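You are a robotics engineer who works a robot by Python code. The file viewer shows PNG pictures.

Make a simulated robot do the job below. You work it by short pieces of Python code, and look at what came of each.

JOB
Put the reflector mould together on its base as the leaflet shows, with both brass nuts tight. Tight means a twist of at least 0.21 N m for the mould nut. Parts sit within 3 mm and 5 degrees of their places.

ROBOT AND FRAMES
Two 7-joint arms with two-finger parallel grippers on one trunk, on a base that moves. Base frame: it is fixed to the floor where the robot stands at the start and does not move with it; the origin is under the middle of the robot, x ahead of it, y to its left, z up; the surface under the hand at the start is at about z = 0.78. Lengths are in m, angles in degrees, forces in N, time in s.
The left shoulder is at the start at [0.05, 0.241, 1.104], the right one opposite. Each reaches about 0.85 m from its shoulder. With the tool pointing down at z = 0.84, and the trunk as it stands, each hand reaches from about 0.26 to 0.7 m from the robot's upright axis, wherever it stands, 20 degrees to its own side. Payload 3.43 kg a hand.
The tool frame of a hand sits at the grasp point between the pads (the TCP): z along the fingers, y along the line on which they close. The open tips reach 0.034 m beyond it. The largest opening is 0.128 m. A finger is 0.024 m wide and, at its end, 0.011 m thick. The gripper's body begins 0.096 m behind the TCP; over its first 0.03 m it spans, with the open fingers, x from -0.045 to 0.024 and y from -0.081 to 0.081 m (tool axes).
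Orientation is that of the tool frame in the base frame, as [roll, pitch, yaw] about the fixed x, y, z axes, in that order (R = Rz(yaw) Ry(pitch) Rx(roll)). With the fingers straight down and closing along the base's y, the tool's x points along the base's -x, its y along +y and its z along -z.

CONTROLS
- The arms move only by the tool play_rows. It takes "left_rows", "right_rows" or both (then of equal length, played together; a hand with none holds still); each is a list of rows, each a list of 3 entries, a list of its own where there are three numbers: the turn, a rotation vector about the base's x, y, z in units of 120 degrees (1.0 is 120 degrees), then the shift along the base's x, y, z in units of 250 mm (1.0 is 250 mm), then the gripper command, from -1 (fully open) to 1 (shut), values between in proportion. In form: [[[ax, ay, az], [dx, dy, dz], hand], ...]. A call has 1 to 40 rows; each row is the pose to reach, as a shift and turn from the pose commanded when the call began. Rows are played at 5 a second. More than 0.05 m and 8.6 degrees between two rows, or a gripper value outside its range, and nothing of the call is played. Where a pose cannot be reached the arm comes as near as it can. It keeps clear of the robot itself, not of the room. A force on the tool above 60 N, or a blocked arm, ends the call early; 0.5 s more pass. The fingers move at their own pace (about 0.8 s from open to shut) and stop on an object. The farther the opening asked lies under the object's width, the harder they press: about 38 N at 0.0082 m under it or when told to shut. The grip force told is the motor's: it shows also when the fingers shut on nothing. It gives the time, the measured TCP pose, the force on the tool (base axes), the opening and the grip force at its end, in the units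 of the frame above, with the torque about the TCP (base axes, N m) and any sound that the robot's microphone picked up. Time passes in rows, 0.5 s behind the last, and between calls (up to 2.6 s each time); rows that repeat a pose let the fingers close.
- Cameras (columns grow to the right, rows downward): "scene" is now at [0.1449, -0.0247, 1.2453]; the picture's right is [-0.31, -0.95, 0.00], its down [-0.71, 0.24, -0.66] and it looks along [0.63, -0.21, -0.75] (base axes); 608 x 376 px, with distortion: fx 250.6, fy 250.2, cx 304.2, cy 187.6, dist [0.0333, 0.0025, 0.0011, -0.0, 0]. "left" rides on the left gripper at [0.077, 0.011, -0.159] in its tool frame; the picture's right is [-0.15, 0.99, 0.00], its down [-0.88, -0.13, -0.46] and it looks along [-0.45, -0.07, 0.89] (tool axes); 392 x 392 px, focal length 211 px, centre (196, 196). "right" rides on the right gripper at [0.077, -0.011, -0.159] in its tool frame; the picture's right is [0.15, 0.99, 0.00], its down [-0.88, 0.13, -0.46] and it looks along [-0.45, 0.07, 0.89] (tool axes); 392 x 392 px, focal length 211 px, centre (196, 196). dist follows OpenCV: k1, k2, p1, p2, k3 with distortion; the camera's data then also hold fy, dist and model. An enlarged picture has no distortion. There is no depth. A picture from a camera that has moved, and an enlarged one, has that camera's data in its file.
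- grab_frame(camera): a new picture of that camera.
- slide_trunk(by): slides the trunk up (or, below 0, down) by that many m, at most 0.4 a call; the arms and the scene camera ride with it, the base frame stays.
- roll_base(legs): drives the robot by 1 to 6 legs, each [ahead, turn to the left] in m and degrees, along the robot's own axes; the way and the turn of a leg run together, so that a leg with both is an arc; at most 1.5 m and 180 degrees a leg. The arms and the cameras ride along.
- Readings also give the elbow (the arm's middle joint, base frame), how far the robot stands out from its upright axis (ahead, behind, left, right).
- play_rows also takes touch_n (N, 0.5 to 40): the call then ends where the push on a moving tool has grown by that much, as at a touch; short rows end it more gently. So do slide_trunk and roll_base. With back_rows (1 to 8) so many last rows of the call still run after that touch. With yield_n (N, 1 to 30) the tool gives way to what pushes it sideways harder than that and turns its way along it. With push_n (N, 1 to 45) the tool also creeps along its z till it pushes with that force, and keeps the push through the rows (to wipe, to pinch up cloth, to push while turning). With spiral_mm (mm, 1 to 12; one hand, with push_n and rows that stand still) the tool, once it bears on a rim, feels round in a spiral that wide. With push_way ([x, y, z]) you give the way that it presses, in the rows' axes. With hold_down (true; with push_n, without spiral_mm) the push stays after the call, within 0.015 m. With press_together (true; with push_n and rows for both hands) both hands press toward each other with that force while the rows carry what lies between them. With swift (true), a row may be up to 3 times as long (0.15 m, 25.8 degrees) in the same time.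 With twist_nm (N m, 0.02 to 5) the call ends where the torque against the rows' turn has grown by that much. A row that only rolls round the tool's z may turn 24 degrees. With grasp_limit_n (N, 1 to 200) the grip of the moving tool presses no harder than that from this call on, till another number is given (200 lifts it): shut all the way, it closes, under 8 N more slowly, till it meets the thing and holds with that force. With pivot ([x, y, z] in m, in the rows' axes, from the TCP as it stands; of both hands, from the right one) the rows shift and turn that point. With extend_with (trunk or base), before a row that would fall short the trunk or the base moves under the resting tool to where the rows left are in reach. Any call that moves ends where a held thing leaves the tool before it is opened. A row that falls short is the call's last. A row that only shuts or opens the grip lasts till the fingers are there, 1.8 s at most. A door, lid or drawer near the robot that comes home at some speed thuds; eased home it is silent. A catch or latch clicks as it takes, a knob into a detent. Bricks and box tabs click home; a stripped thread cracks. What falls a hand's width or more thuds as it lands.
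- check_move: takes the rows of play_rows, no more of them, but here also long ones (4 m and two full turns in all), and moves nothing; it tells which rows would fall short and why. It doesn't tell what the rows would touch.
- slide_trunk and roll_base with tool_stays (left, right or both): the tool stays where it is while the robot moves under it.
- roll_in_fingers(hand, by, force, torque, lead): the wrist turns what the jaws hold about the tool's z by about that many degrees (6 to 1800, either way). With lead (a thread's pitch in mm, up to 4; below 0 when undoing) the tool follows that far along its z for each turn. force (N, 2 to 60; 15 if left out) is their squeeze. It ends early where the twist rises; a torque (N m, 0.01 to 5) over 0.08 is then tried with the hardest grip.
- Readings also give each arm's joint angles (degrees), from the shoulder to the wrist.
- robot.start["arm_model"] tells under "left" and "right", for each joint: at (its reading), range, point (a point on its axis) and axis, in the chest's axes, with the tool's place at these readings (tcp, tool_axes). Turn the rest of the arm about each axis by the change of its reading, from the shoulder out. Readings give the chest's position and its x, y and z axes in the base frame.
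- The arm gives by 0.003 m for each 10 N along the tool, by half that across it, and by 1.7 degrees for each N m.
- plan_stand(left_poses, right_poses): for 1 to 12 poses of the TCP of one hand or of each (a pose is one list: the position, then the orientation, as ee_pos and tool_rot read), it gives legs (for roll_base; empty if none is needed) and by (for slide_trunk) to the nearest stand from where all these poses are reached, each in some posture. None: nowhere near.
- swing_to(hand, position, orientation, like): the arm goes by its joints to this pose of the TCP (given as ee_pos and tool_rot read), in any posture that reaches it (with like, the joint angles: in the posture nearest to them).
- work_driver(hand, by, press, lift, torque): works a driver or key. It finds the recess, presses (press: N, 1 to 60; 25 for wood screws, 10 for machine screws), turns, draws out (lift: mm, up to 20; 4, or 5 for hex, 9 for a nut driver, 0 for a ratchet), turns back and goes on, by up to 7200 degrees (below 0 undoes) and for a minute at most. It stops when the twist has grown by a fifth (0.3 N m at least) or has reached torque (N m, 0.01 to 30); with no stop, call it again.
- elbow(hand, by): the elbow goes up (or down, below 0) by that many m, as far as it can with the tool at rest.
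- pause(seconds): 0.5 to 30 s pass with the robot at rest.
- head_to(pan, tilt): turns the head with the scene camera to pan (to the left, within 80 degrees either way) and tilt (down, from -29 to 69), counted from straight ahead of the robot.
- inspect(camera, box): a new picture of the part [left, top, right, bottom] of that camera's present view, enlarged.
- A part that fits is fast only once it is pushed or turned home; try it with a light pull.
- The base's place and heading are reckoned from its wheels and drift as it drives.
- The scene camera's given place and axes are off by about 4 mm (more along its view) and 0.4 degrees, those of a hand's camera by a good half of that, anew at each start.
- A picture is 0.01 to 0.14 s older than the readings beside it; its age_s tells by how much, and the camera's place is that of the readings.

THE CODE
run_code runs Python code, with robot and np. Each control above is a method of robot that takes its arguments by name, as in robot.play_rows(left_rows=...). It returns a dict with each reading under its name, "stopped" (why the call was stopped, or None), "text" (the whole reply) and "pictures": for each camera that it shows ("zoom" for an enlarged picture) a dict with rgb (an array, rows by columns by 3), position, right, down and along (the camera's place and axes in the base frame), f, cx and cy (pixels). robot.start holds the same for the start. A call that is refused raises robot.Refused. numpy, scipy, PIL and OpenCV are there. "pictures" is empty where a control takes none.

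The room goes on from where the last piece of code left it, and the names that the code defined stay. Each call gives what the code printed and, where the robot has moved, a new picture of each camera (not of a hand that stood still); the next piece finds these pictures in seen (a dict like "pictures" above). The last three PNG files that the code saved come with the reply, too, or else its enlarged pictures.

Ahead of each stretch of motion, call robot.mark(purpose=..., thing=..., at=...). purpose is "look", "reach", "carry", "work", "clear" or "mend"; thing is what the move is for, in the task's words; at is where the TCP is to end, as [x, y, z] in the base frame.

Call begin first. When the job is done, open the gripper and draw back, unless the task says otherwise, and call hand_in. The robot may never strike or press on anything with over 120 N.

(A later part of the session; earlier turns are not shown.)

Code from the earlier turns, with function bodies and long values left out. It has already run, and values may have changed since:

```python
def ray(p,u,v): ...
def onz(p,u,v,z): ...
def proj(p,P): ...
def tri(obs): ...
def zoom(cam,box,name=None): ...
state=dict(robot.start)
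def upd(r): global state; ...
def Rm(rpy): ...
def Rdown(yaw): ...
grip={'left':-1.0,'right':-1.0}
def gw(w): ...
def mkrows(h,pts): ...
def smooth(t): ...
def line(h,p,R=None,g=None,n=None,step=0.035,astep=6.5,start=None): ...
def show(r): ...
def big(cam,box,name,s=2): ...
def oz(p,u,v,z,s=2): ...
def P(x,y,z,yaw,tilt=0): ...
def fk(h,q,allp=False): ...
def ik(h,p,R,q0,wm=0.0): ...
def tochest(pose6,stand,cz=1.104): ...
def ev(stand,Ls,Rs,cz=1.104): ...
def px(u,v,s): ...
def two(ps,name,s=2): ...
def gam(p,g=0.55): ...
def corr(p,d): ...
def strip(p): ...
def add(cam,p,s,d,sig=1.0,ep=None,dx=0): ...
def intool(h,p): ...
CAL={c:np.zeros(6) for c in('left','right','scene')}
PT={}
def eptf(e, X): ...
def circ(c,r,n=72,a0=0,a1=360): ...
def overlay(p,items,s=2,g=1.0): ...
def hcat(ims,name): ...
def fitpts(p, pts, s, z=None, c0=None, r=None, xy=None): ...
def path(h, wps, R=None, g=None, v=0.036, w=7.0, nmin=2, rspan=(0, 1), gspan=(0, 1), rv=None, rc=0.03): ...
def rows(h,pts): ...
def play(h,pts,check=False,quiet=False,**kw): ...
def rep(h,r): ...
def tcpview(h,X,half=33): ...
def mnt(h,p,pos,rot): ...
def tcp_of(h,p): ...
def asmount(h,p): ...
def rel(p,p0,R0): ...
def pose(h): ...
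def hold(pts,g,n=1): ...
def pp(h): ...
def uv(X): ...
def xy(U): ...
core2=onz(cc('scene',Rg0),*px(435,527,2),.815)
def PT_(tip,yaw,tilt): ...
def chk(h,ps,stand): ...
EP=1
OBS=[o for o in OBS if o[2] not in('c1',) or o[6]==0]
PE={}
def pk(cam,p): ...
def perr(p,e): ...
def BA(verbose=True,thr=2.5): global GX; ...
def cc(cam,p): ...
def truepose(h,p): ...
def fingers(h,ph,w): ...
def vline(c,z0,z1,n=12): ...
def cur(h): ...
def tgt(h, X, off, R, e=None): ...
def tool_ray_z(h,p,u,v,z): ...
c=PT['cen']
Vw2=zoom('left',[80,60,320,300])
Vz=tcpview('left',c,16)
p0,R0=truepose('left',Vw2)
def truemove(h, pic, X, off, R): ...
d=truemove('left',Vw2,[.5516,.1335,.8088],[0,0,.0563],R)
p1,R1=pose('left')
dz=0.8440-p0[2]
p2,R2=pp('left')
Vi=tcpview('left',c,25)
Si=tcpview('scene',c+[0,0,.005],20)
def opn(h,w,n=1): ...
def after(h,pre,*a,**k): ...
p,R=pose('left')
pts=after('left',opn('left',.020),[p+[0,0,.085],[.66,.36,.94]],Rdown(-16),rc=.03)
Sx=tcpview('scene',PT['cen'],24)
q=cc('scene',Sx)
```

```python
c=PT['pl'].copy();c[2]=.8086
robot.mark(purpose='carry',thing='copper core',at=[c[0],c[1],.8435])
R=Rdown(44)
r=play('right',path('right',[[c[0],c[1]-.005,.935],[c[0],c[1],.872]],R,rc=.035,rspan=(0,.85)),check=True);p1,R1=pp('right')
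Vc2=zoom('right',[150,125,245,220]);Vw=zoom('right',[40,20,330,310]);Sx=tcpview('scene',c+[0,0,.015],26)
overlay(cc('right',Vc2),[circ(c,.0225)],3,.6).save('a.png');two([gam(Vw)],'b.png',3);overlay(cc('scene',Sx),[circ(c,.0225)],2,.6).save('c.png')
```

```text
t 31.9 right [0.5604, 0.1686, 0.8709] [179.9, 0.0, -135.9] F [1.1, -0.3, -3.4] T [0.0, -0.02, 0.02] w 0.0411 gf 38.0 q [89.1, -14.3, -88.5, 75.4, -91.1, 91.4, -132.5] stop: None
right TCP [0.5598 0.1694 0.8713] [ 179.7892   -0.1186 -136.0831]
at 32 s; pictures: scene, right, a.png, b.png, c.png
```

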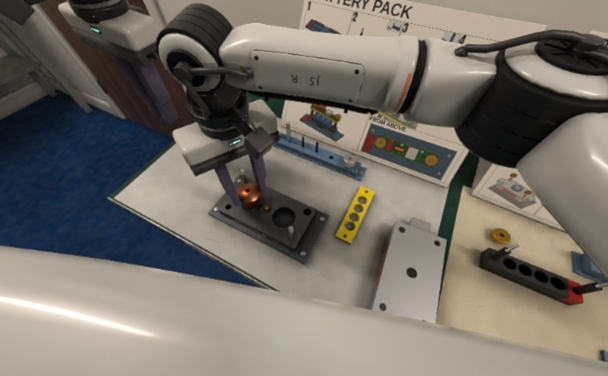

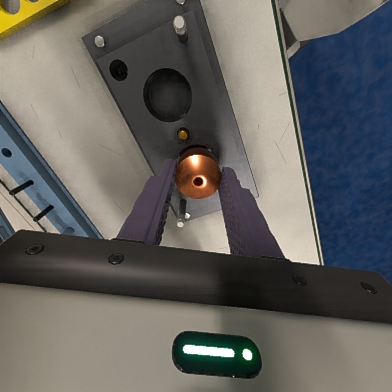

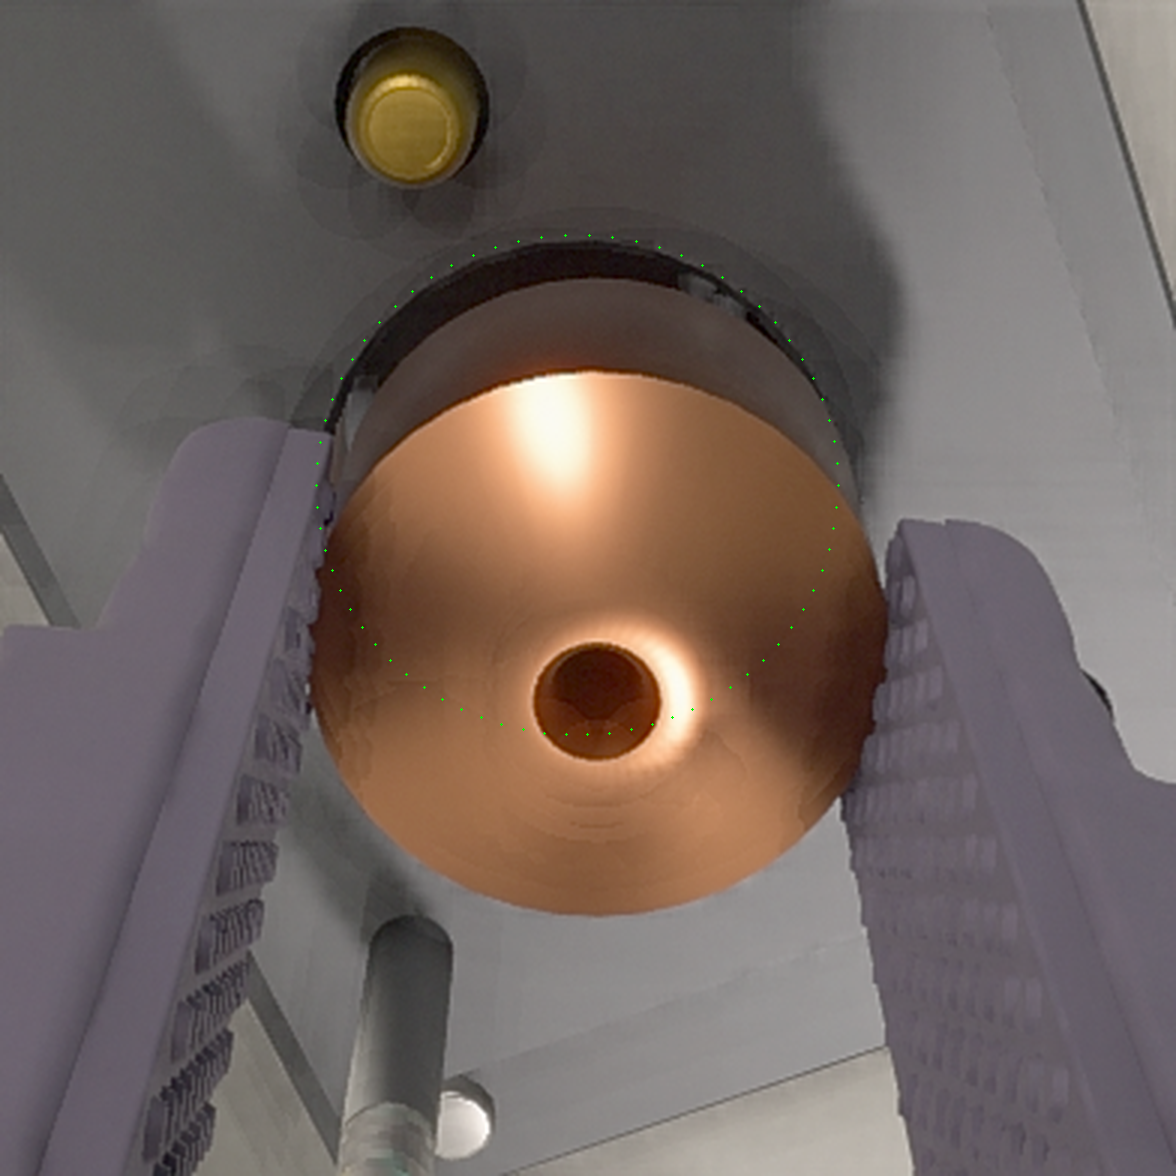

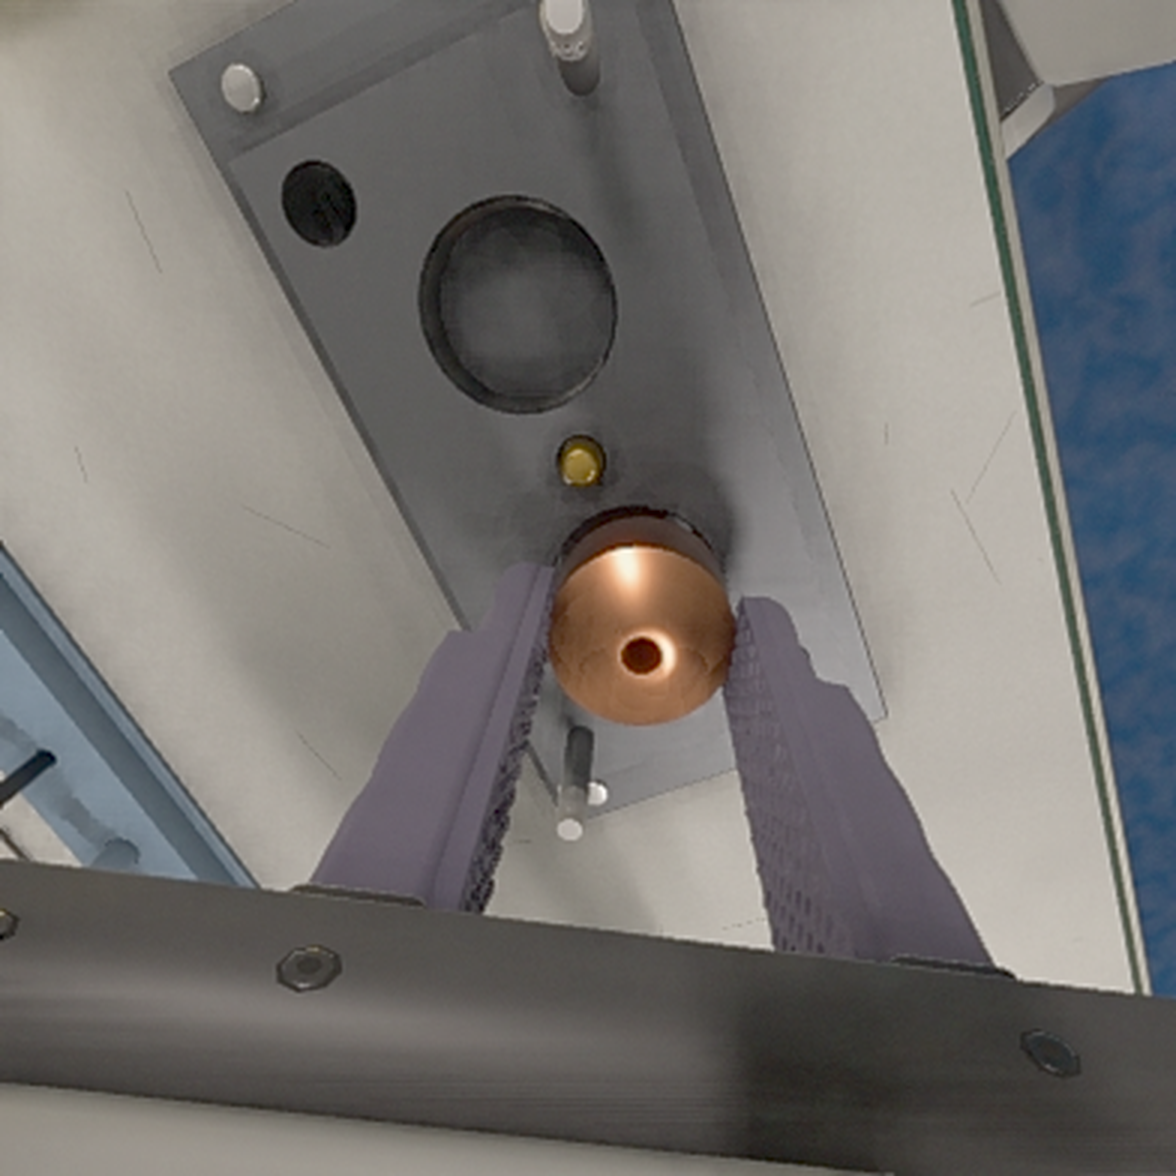

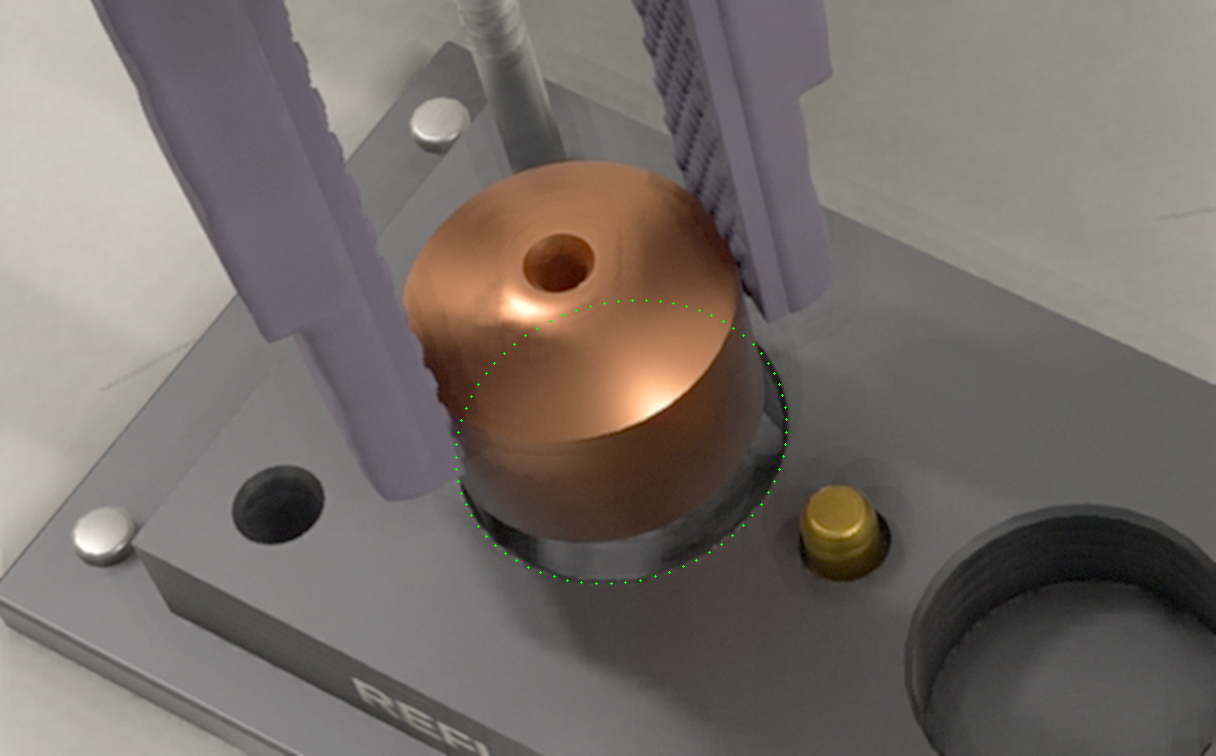

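```python
def addcirc(cam,p,s,name,pts,z,r=None,sig=1.0):
    q=cc(cam,p);c,rr,e=fitpts(q,pts,s,z=z,c0=PT.get(name,onz(q,*px(*np.mean(pts,0),s),z)),r=r);u,v=proj(q,c)[0]
    OBS.append((cam,strip(p),name,u,v,sig,EP));print(name,c,round(rr,4),round(e*1000,2));return c
OBS=[o for o in OBS if not(o[2] in('pl','pr') and o[0]=='left' and o[1]['position'][2]<1.1)]
add('right',Vw,3,dict(thick=(319,203),scBR=(241,87),sBL=(569,828)),.5)
add('right',Vc2,3,dict(cen=(412,102)))
addcirc('right',Vw,3,'pr',[(419,297),(617,308),(512,195),(525,414),(445,222),(592,385),(590,228),(450,383)],.8087,sig=.5)
addcirc('right',Vc2,3,'pl',[(325,430),(366,345),(470,265),(580,241),(700,268),(790,350)],.8087,r=.0226)
add('scene',Sx,2,dict(thin=(279,504),scFL=(103,533),scBL=(440,122),cen=(844,540)))
addcirc('scene',Sx,2,'pl',[(459,490),(500,552),(600,582),(700,555),(770,485),(787,420),(760,345)],.8087,r=.0226)
BA()
for n in('cen','pl','pr','thin','thick','sBL','sFR'): print(n,PT[n])
p0,R0=truepose('right',Vc2);print(PE[pk('right',Vc2)][:3]*1000,'pocket in tool',R0.inv().apply(PT['pl']-p0))
X,e=tri([(cc('right',Vc2),*px(597,701,3)),(cc('scene',Sx),*px(559,263,2))]);print('core top in tool',R0.inv().apply(X-p0),e)
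qq=corr(asmount('right',Vc2),CAL['right'])
print('rim',fitpts(qq,[(309,640),(888,640),(598,371),(598,916),(420,425),(790,437),(400,842),(790,846)],3,z=.0255,c0=[0,0,.0255]))
print('bottom',fitpts(qq,[(595,278),(400,372),(470,311),(720,311),(800,385)],3,z=.0535,c0=[0,0,.0535],r=.0212))
```

```text
pr [0.5413 0.0992 0.8087] 0.0228 0.5
pl [0.5609 0.1688 0.8087] 0.0226 0.22
pl [0.5609 0.1686 0.8087] 0.0226 0.43
left [-0.1994  0.358   0.3494] [ 0.1726 -0.0201 -0.0637]
right [-1.4737  0.8266  7.7851] [-0.0075 -0.2592 -0.1883]
scene [ 1.9624  0.8553 -6.3116] [-0.2175  0.2518 -0.3884]
rms 0.3478774078277749 [ 0.0116  0.034   0.0225 -0.1041  0.0294  0.0536]
cen [0.5512 0.1335 0.8093]
pl [0.5611 0.1686 0.8078]
pr [0.5415 0.0989 0.8083]
thin [0.5405 0.2102 0.8085]
thick [0.5621 0.0569 0.8092]
sBL [0.6007 0.1939 0.8531]
sFR [0.5026 0.0733 0.8548]
[ 0.2268 -0.2294 -0.2913] pocket in tool [-0.0005 -0.0013  0.0632]
core top in tool [ 0.0007 -0.0002  0.0173] [0.0001 0.0001]
rim (array([0.0007, 0.    , 0.0255]), np.float64(0.021447741281000146), np.float64(0.0002027287427016078))
bottom (array([ 0.0002, -0.0001,  0.0535]), 0.0212, np.float64(0.0002737778340365718))
at 32 s; pictures: none, as the robot has not moved
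```

```python
def insert(h,pic,X,off,R,depth,touch=10,v=.005,lead=.003):
    d=truemove(h,pic,X,off,R);p1,_=pose(h);print('shift to entry',d)
    pts=path(h,[p1+d+[0,0,lead],p1+d-[0,0,depth]],R,v=v,rc=.001,rspan=(0,.2))
    r=play(h,pts,touch_n=touch);p2,R2=pp(h);print('depth about',(p1+d-p2)[2],'side',(p2-p1-d)[:2]);return r
robot.mark(purpose='work',thing='copper core',at=[.561,.1686,.8435])
r=insert('right',Vc2,[.5611,.1686,.8087],[.0005,-.0001,.0535],Rdown(44),.0187)
Vi=zoom('right',[150,125,245,220]);Si=tcpview('scene',c+[0,0,.01],26);two([gam(Vi),gam(Si)],'a.png')
```

```text
shift to entry [ 0.0014 -0.0001 -0.0088]
t 33.6 right [0.5628, 0.169, 0.8448] [-179.7, 0.3, -135.8] F [0.3, 0.2, -3.0] T [0.03, 0.0, 0.01] w 0.0411 gf 38.0 q [86.8, -14.4, -91.1, 75.1, -93.2, 88.9, -132.7] stop: None
right TCP [0.5627 0.1715 0.8434] [-179.8282    0.2067 -135.9841]
depth about 0.01906217351878481 side [0.0015 0.0022]
at 34 s; pictures: scene, right, a.png
```

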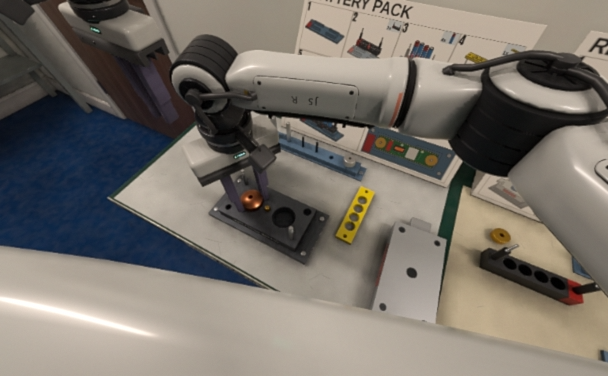

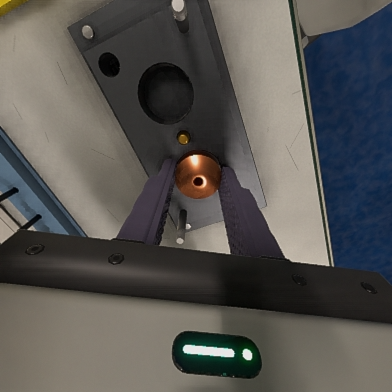

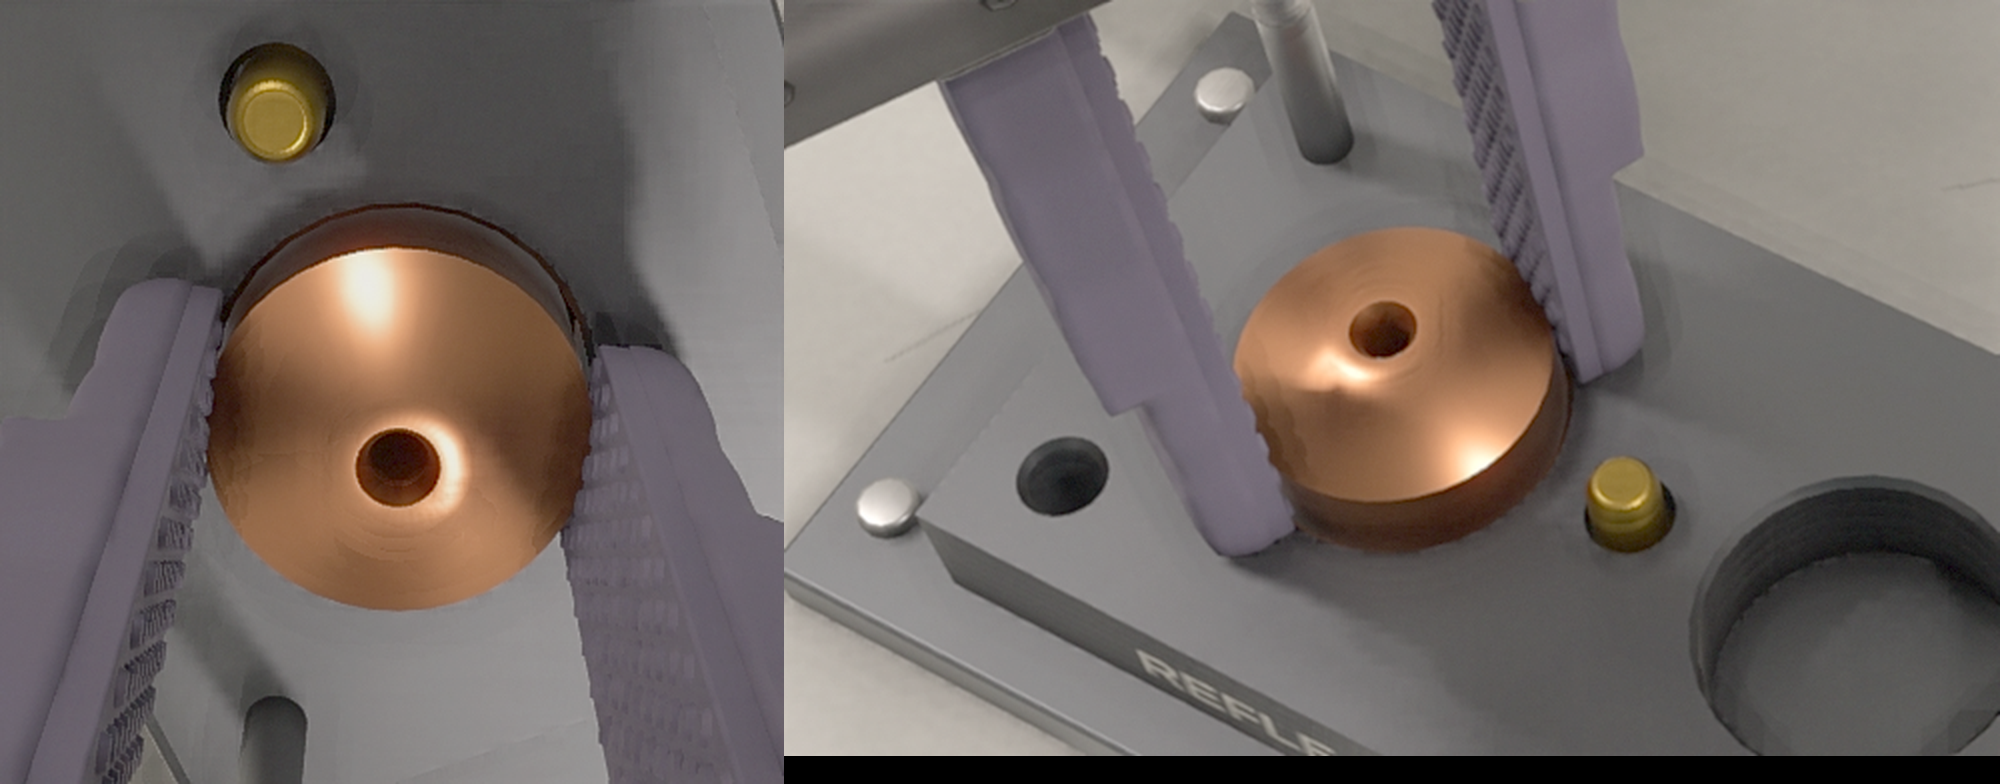

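```python
p,R=pose('right')
r=play('right',path('right',[p-[0,0,.003]],v=.0015),touch_n=3);pp('right')
c2=core2+np.array([.0025,-.001,0])
robot.mark(purpose='reach',thing='second copper core',at=[c2[0],c2[1],.834])
p,R=pose('right')
pts=after('right',opn('right',.058),[p+[0,0,.09],[.57,-.25,.95],[c2[0]+.01,c2[1]+.02,.93],[c2[0],c2[1],.868]],Rdown(-60),gw(.068),rc=.05,rspan=(.1,.92),gspan=(.15,.6))
print(len(pts))
r=play('right',pts,check=True);pp('right')
V=tcpview('right',c2-[0,0,.005],48)
overlay(cc('right',V),[circ(c2,.004),circ(c2-[0,0,.0078],.0213)],3).save('a.png')
Sx=tcpview('scene',PT['pl']+[0,0,.01],26);cp=np.array([.5611,.1686,.8087])
overlay(cc('scene',Sx),[circ(cp+[0,0,.008],.0213),circ(cp+[0,0,.016],.0045,24)],2,.7).save('b.png')
```

```text
t 34.6 right [0.5625, 0.1685, 0.8448] [-179.8, 0.3, -135.8] F [-0.7, 0.5, -3.0] T [0.05, 0.01, -0.01] w 0.0411 gf 38.3 q [86.8, -14.2, -91.1, 75.3, -93.2, 88.8, -132.5] stop: stopped in row 3 (right hand): the force on the tool changed by as much as was asked; the commanded pose now lies on the row's line, as far along as the tool got
   > stopped in row 3 (right hand): the force on the tool changed by as much as was asked; the commanded pose now lies on the row's line, as far along as the tool got
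right TCP [0.5614 0.1691 0.8432] [-179.7922    0.2775 -136.0359]
36
t 42.5 right [0.4692, -0.7115, 0.8697] [179.9, -0.3, 120.0] F [-0.4, 0.3, -0.2] T [-0.05, 0.01, 0.01] w 0.0673 gf 0.0 q [83.9, 102.3, -85.4, 70.4, -88.1, 89.4, -150.1] stop: None
right TCP [ 0.4692 -0.7123  0.8709] [179.9419  -0.2876 120.0349]
at 42 s; pictures: scene, right, a.png, b.png
```

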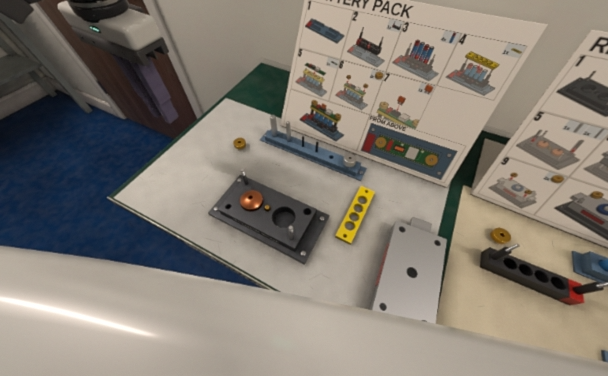

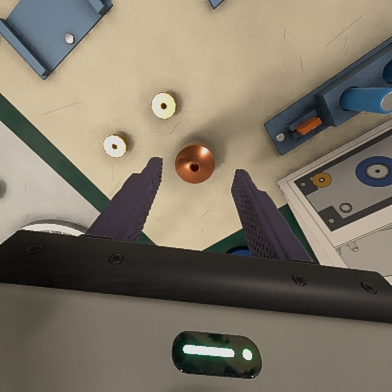

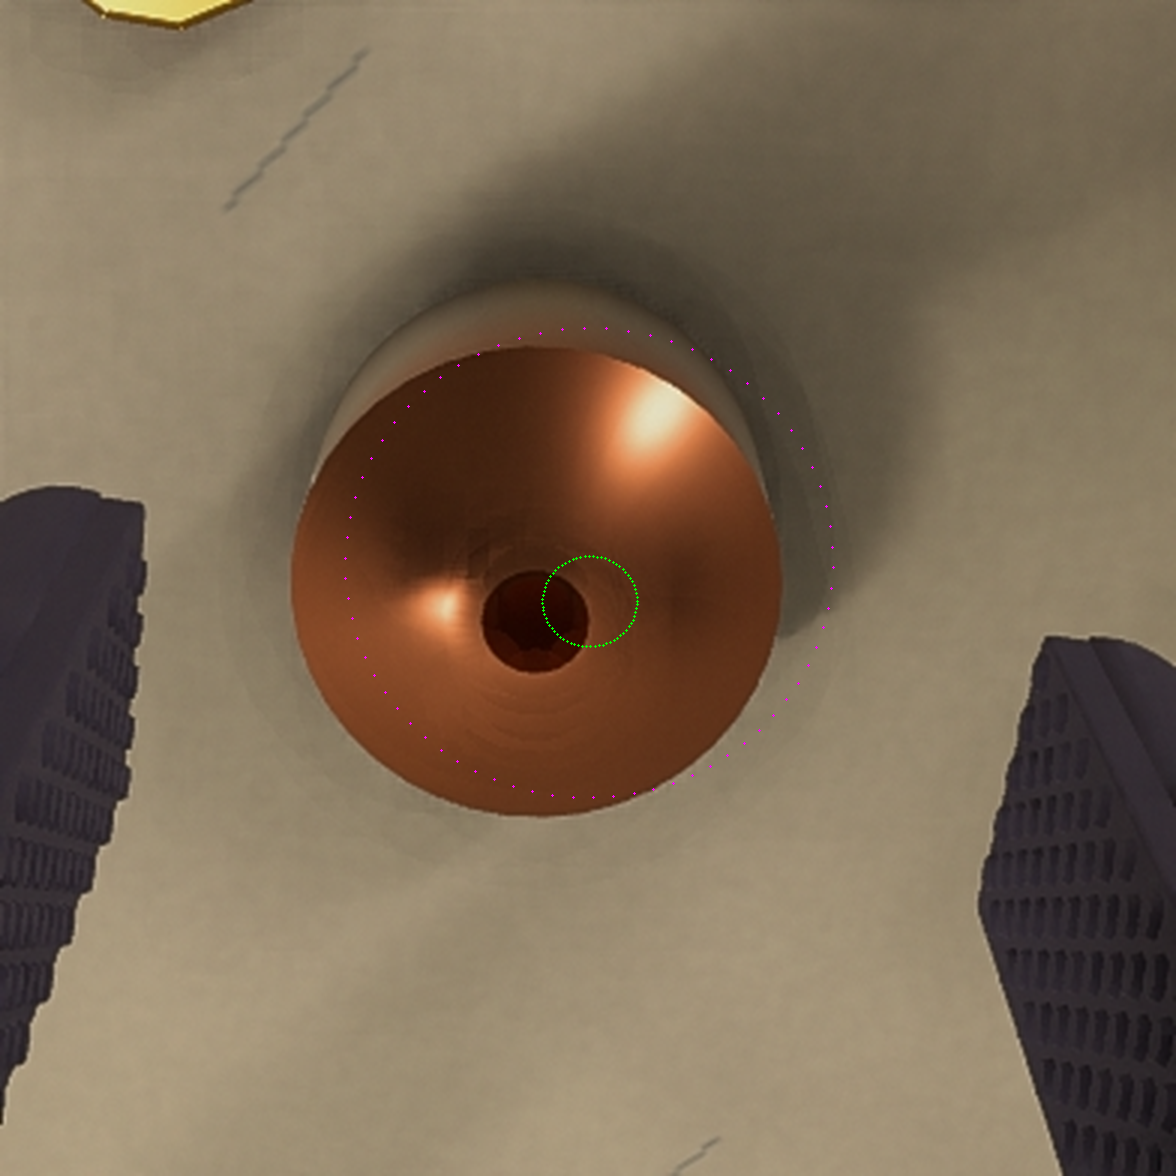

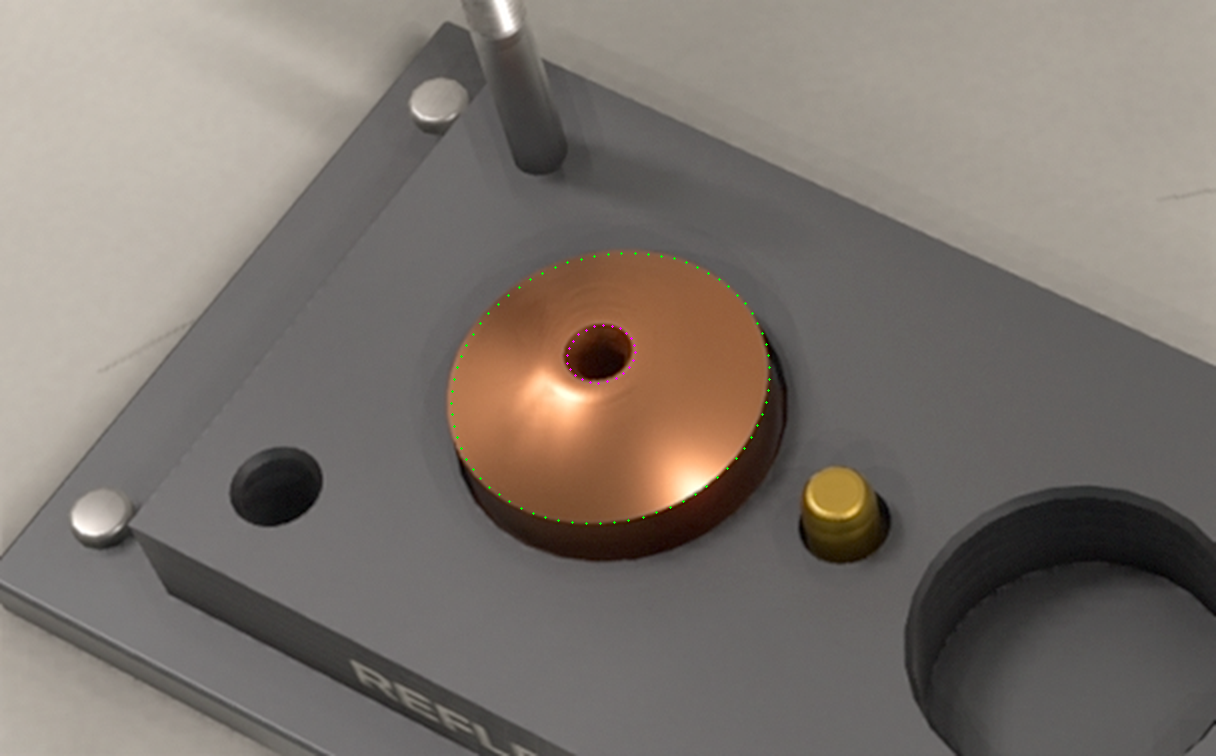

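```python
qq=corr(asmount('right',V),CAL['right'])
rim=[(292,575),(782,585),(537,347),(537,817),(362,415),(712,415),(365,749),(712,747)]
ct,rr,e=fitpts(qq,rim,3,c0=[0,0,.063],r=.02145);print('by size',ct,e)
p,R0=pose('right');zt=(p[2]+state['right_ee_pos'][2])/2-.8075
ct2,rr,e=fitpts(qq,rim,3,z=zt,c0=[0,0,zt]);print('by height',ct2,rr,e)
ct=(ct+ct2)/2;R=Rdown(-60)
T=p+R0.apply(ct)-R.apply([0,0,.0263]);print(T)
r=play('right',hold(path('right',[T+[0,0,.012],T],R,v=.014,rc=.01),1.0,1));pg,Rg=pp('right')
assert 0.039<r['right_width']<0.044
Vg=zoom('right',[150,125,245,220]);two([gam(Vg)],'a.png',3)
```

```text
by size [-0.0005 -0.0034  0.0629] 0.00011816103210528575
by height [-0.0004 -0.0034  0.0628] 0.021442268258167474 0.00011828495582776044
[ 0.4664 -0.7141  0.8344]
t 45.1 right [0.467, -0.7108, 0.8322] [-179.9, 0.1, 120.1] F [-0.4, 1.4, -0.1] T [0.01, -0.03, 0.0] w 0.0421 gf 37.8 q [81.2, 102.4, -90.8, 70.9, -85.2, 81.7, -150.1] stop: None
right TCP [ 0.4662 -0.7114  0.8322] [-179.8577    0.0385  120.0645]
at 45 s; pictures: scene, right, a.png
```

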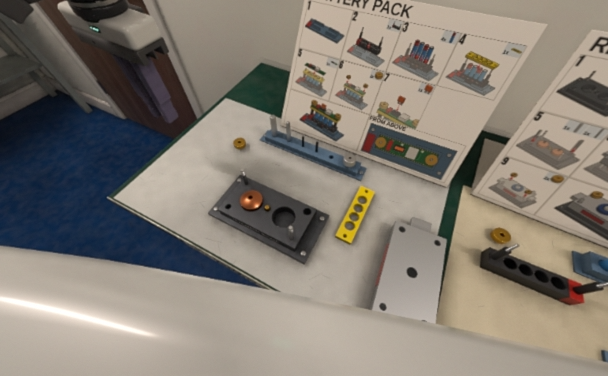

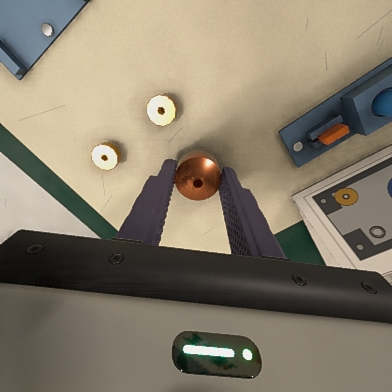

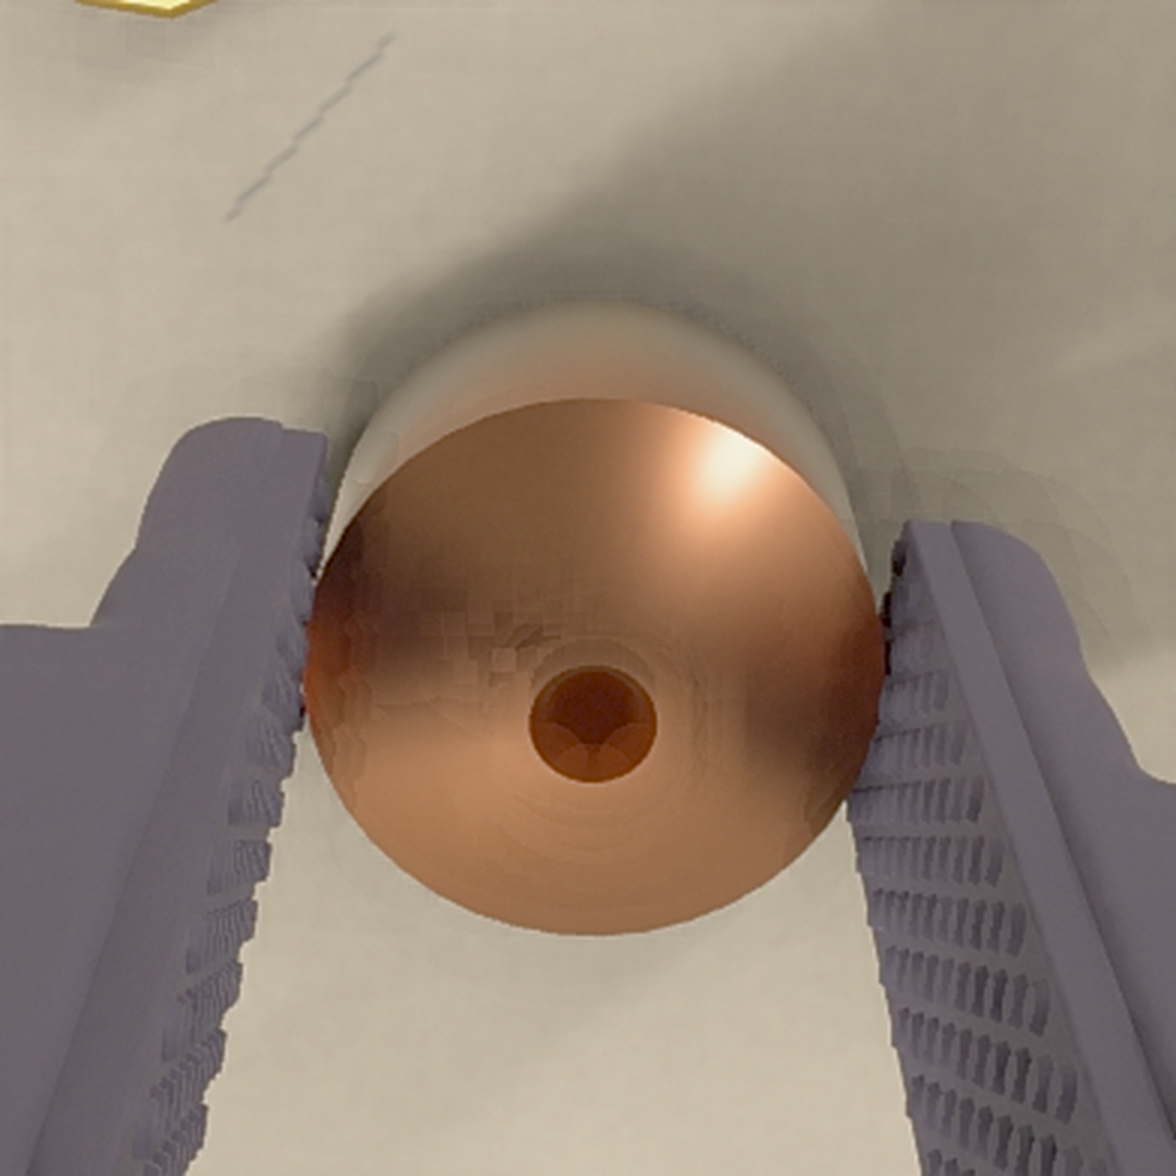

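```python
qq=corr(asmount('right',Vg),CAL['right'])
print(fitpts(qq,[(305,668),(886,668),(596,398),(596,936),(400,468),(790,466),(390,862),(800,864)],3,c0=[0,0,.025],r=.02145))
c=np.array([.5415,.0988,.8087])
robot.mark(purpose='carry',thing='second copper core',at=[c[0],c[1],.8435])
pts=path('right',[pg+[0,0,.10],[.57,-.28,.955],[c[0]+.012,c[1]-.012,.935],[c[0],c[1],.871]],Rdown(44),rc=.045,rspan=(.1,.9))
r=play('right',pts,check=True);p1,R1=pp('right')
Vc2=zoom('right',[150,125,245,220]);Vw=zoom('right',[60,20,350,310]);Sx=tcpview('scene',c+[0,0,.015],30)
overlay(cc('right',Vc2),[circ(c,.0226)],3,.6).save('a.png');two([gam(Vw)],'b.png',3);overlay(cc('scene',Sx),[circ(c,.0226)],2,.6).save('c.png')
```

```text
(array([-0.001 ,  0.0001,  0.0247]), 0.02145, np.float64(0.00020247099520837378))
t 52.9 right [0.5412, 0.0986, 0.8725] [-180.0, 0.1, -135.8] F [-0.4, 0.0, -3.2] T [0.0, -0.02, 0.0] w 0.0421 gf 38.2 q [88.4, -0.9, -87.5, 95.7, -91.5, 92.7, -125.8] stop: None
right TCP [0.543  0.0984 0.8718] [-179.8807    0.1619 -135.9581]
at 53 s; pictures: scene, right, a.png, b.png, c.png
```

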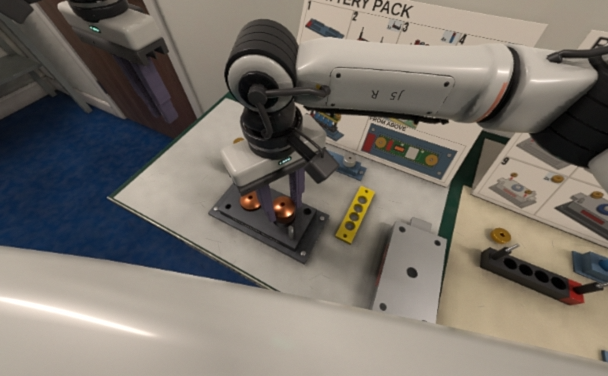

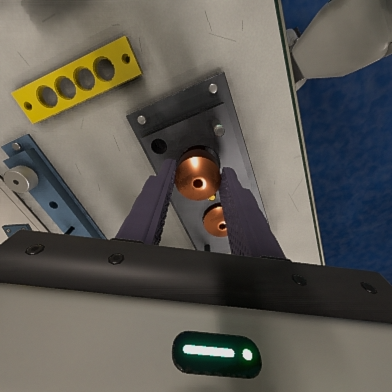

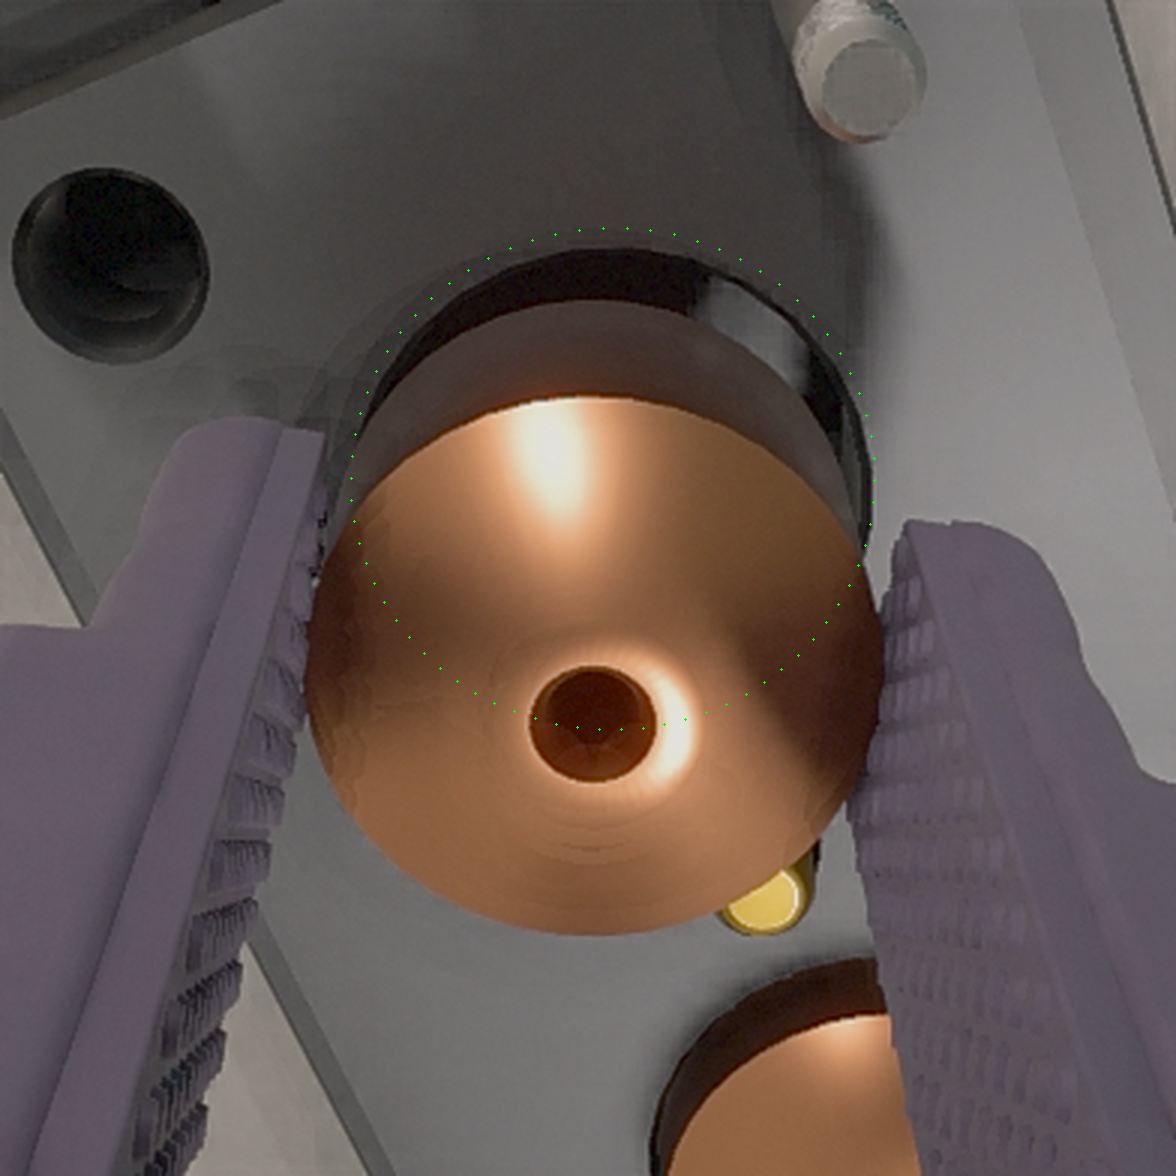

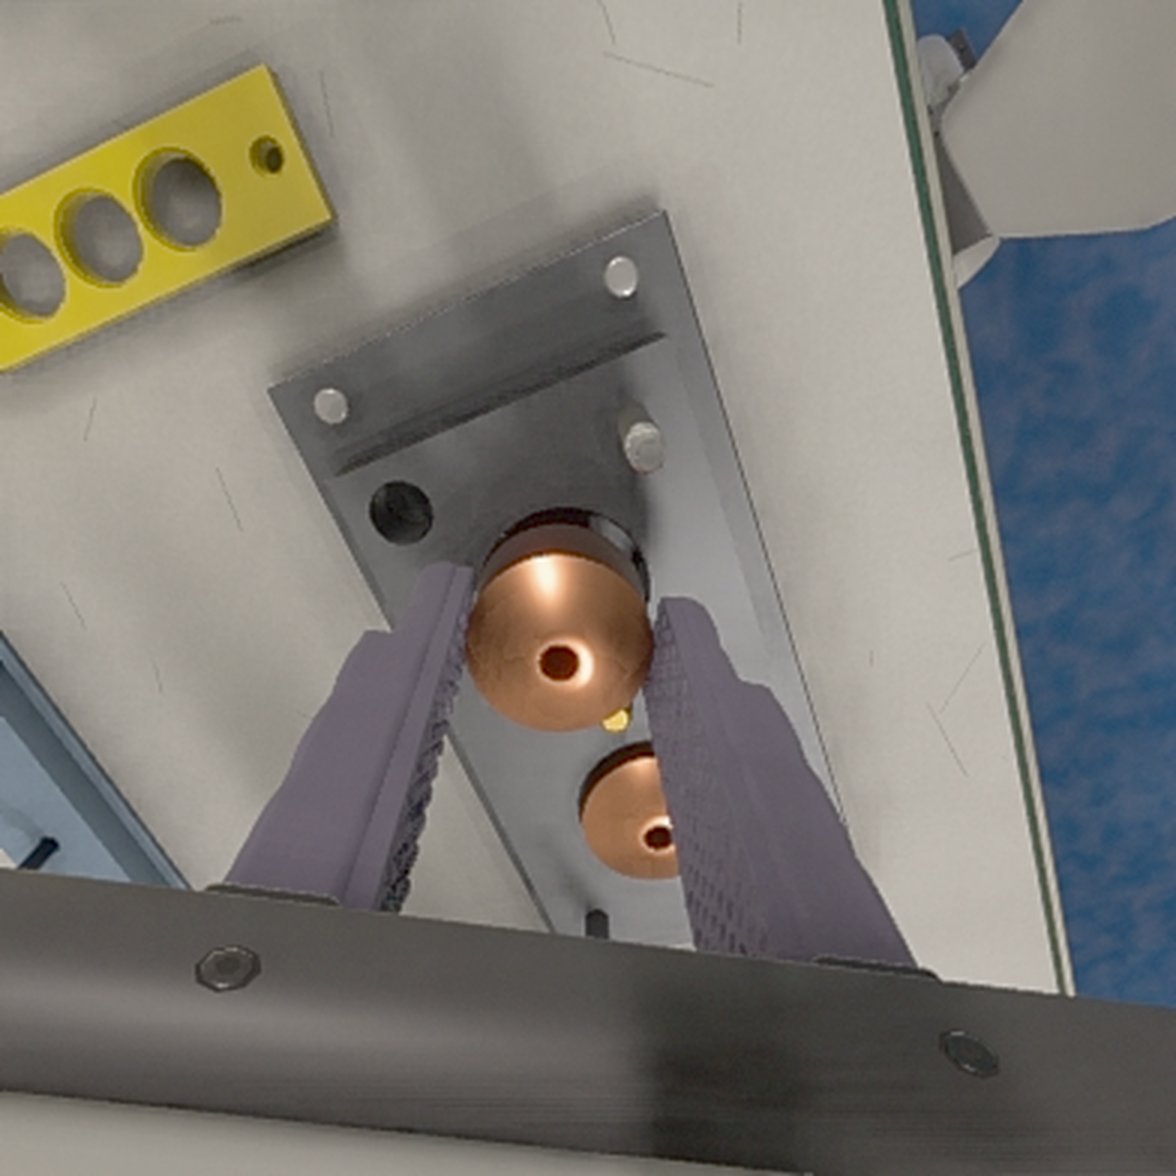

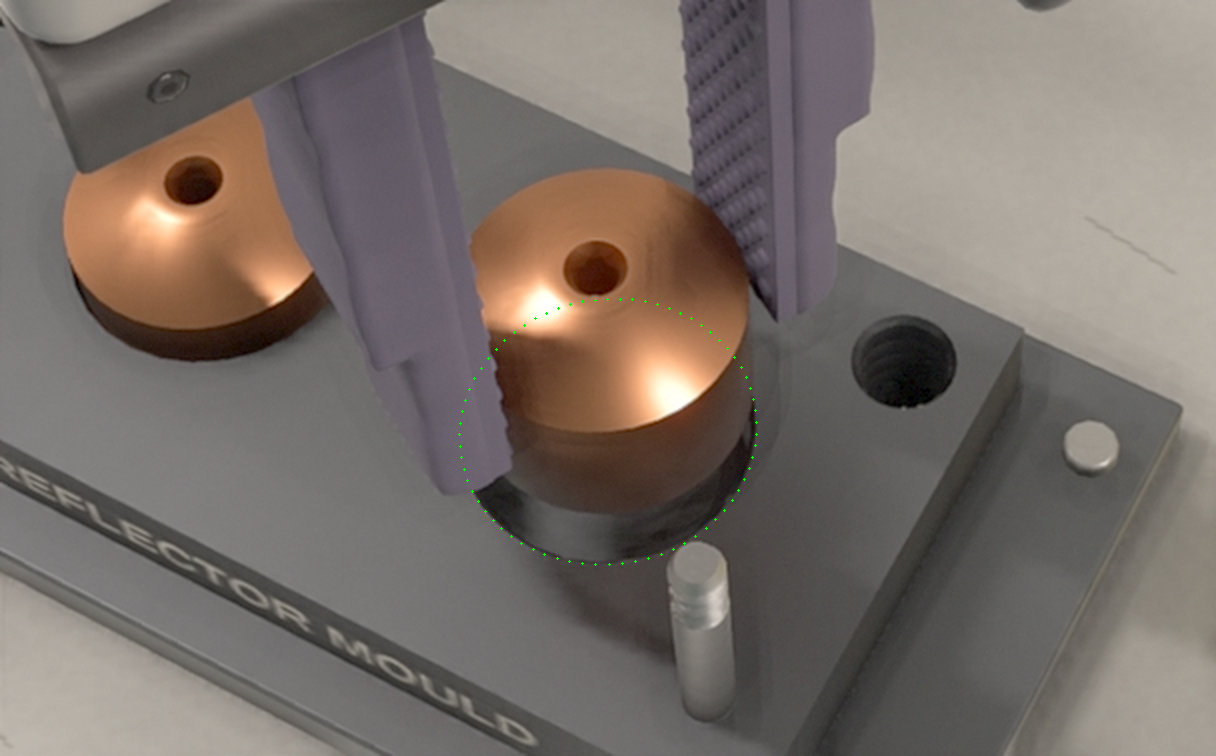

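```python
SIGP=np.r_[[.0009]*3,[np.radians(.08)]*3]
add('right',Vc2,3,dict(thick=(111,265),sFR=(868,89)))
add('right',Vw,3,dict(scBR=(330,405),scFR=(621,276),yN=(267,155),y1=(178,199),hL=(658,837)),.5)
addcirc('right',Vc2,3,'pr',[(366,415),(420,328),(500,272),(610,248),(720,271),(810,338),(860,425),(872,500)],.8087,r=.0226)
add('scene',Sx,2,dict(thick=(904,361),scBR=(1091,445),sFR=(699,564),hL=(194,180)))
addcirc('scene',Sx,2,'pr',[(472,492),(520,542),(600,564),(680,545),(735,495),(756,430)],.8087,r=.0226)
BA()
for n in('cen','pl','pr','thin','thick','sBL','sFR','hL'): print(n,PT[n])
p0,R0=truepose('right',Vc2);print(PE[pk('right',Vc2)][:3]*1000,'pocket in tool',R0.inv().apply(PT['pr']-p0))
X,e=tri([(cc('right',Vc2),*px(593,724,3)),(cc('scene',Sx),*px(596,268,2))]);ct=R0.inv().apply(X-p0);print('core top in tool',ct,e)
qq=corr(asmount('right',Vc2),CAL['right'])
print('bottom',fitpts(qq,[(595,299),(400,388),(470,331),(720,330),(810,415)],3,z=.0527,c0=[0,0,.0535],r=.0212))
robot.mark(purpose='work',thing='second copper core',at=[.5415,.0988,.843])
r=insert('right',Vc2,[*PT['pr'][:2],.8087],[-.0011,0,.0527],Rdown(44),.0195,touch=9)
Vi=zoom('right',[150,125,245,220]);Si=tcpview('scene',c+[0,0,.01],26);two([gam(Vi),gam(Si)],'a.png')
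```

```text
pr [0.5427 0.1    0.8087] 0.0226 0.09
pr [0.5416 0.0989 0.8087] 0.0226 0.07
left [-0.1467  0.2079  0.3197] [ 0.1321 -0.0363 -0.0521]
right [-1.5235  0.6809  7.7729] [-0.048  -0.2459 -0.1974]
scene [ 1.5736  0.5796 -6.1849] [-0.2274  0.2882 -0.3808]
rms 0.3593342418909362 [ 0.0116  0.034   0.0224 -0.1039  0.0295  0.0538]
cen [0.5513 0.1336 0.8096]
pl [0.5612 0.1687 0.808 ]
pr [0.5418 0.0991 0.8086]
thin [0.5406 0.2102 0.8088]
thick [0.5621 0.0571 0.8095]
sBL [0.6008 0.1939 0.8533]
sFR [0.5028 0.0735 0.8551]
hL [0.5619 0.1692 0.8239]
[-0.5889 -0.8498 -0.3608] pocket in tool [-0.0004  0.0015  0.0628]
core top in tool [-0.0006 -0.0001  0.0158] [0.0001 0.0001]
bottom (array([-0.0012,  0.0001,  0.0527]), 0.0212, np.float64(0.00013707298167948967))
shift to entry [-0.0014  0.0007 -0.01  ]
t 54.8 right [0.5407, 0.0994, 0.8453] [179.9, -0.3, -135.9] F [0.4, 0.1, -0.4] T [-0.03, -0.1, 0.04] w 0.0421 gf 37.8 q [85.8, -1.1, -90.2, 95.1, -94.0, 90.3, -126.0] stop: None
right TCP [0.5415 0.0996 0.8455] [ 179.9914   -0.1988 -136.0089]
depth about 0.016210557347704935 side [-0.0001  0.0006]
at 55 s; pictures: scene, right, a.png
```

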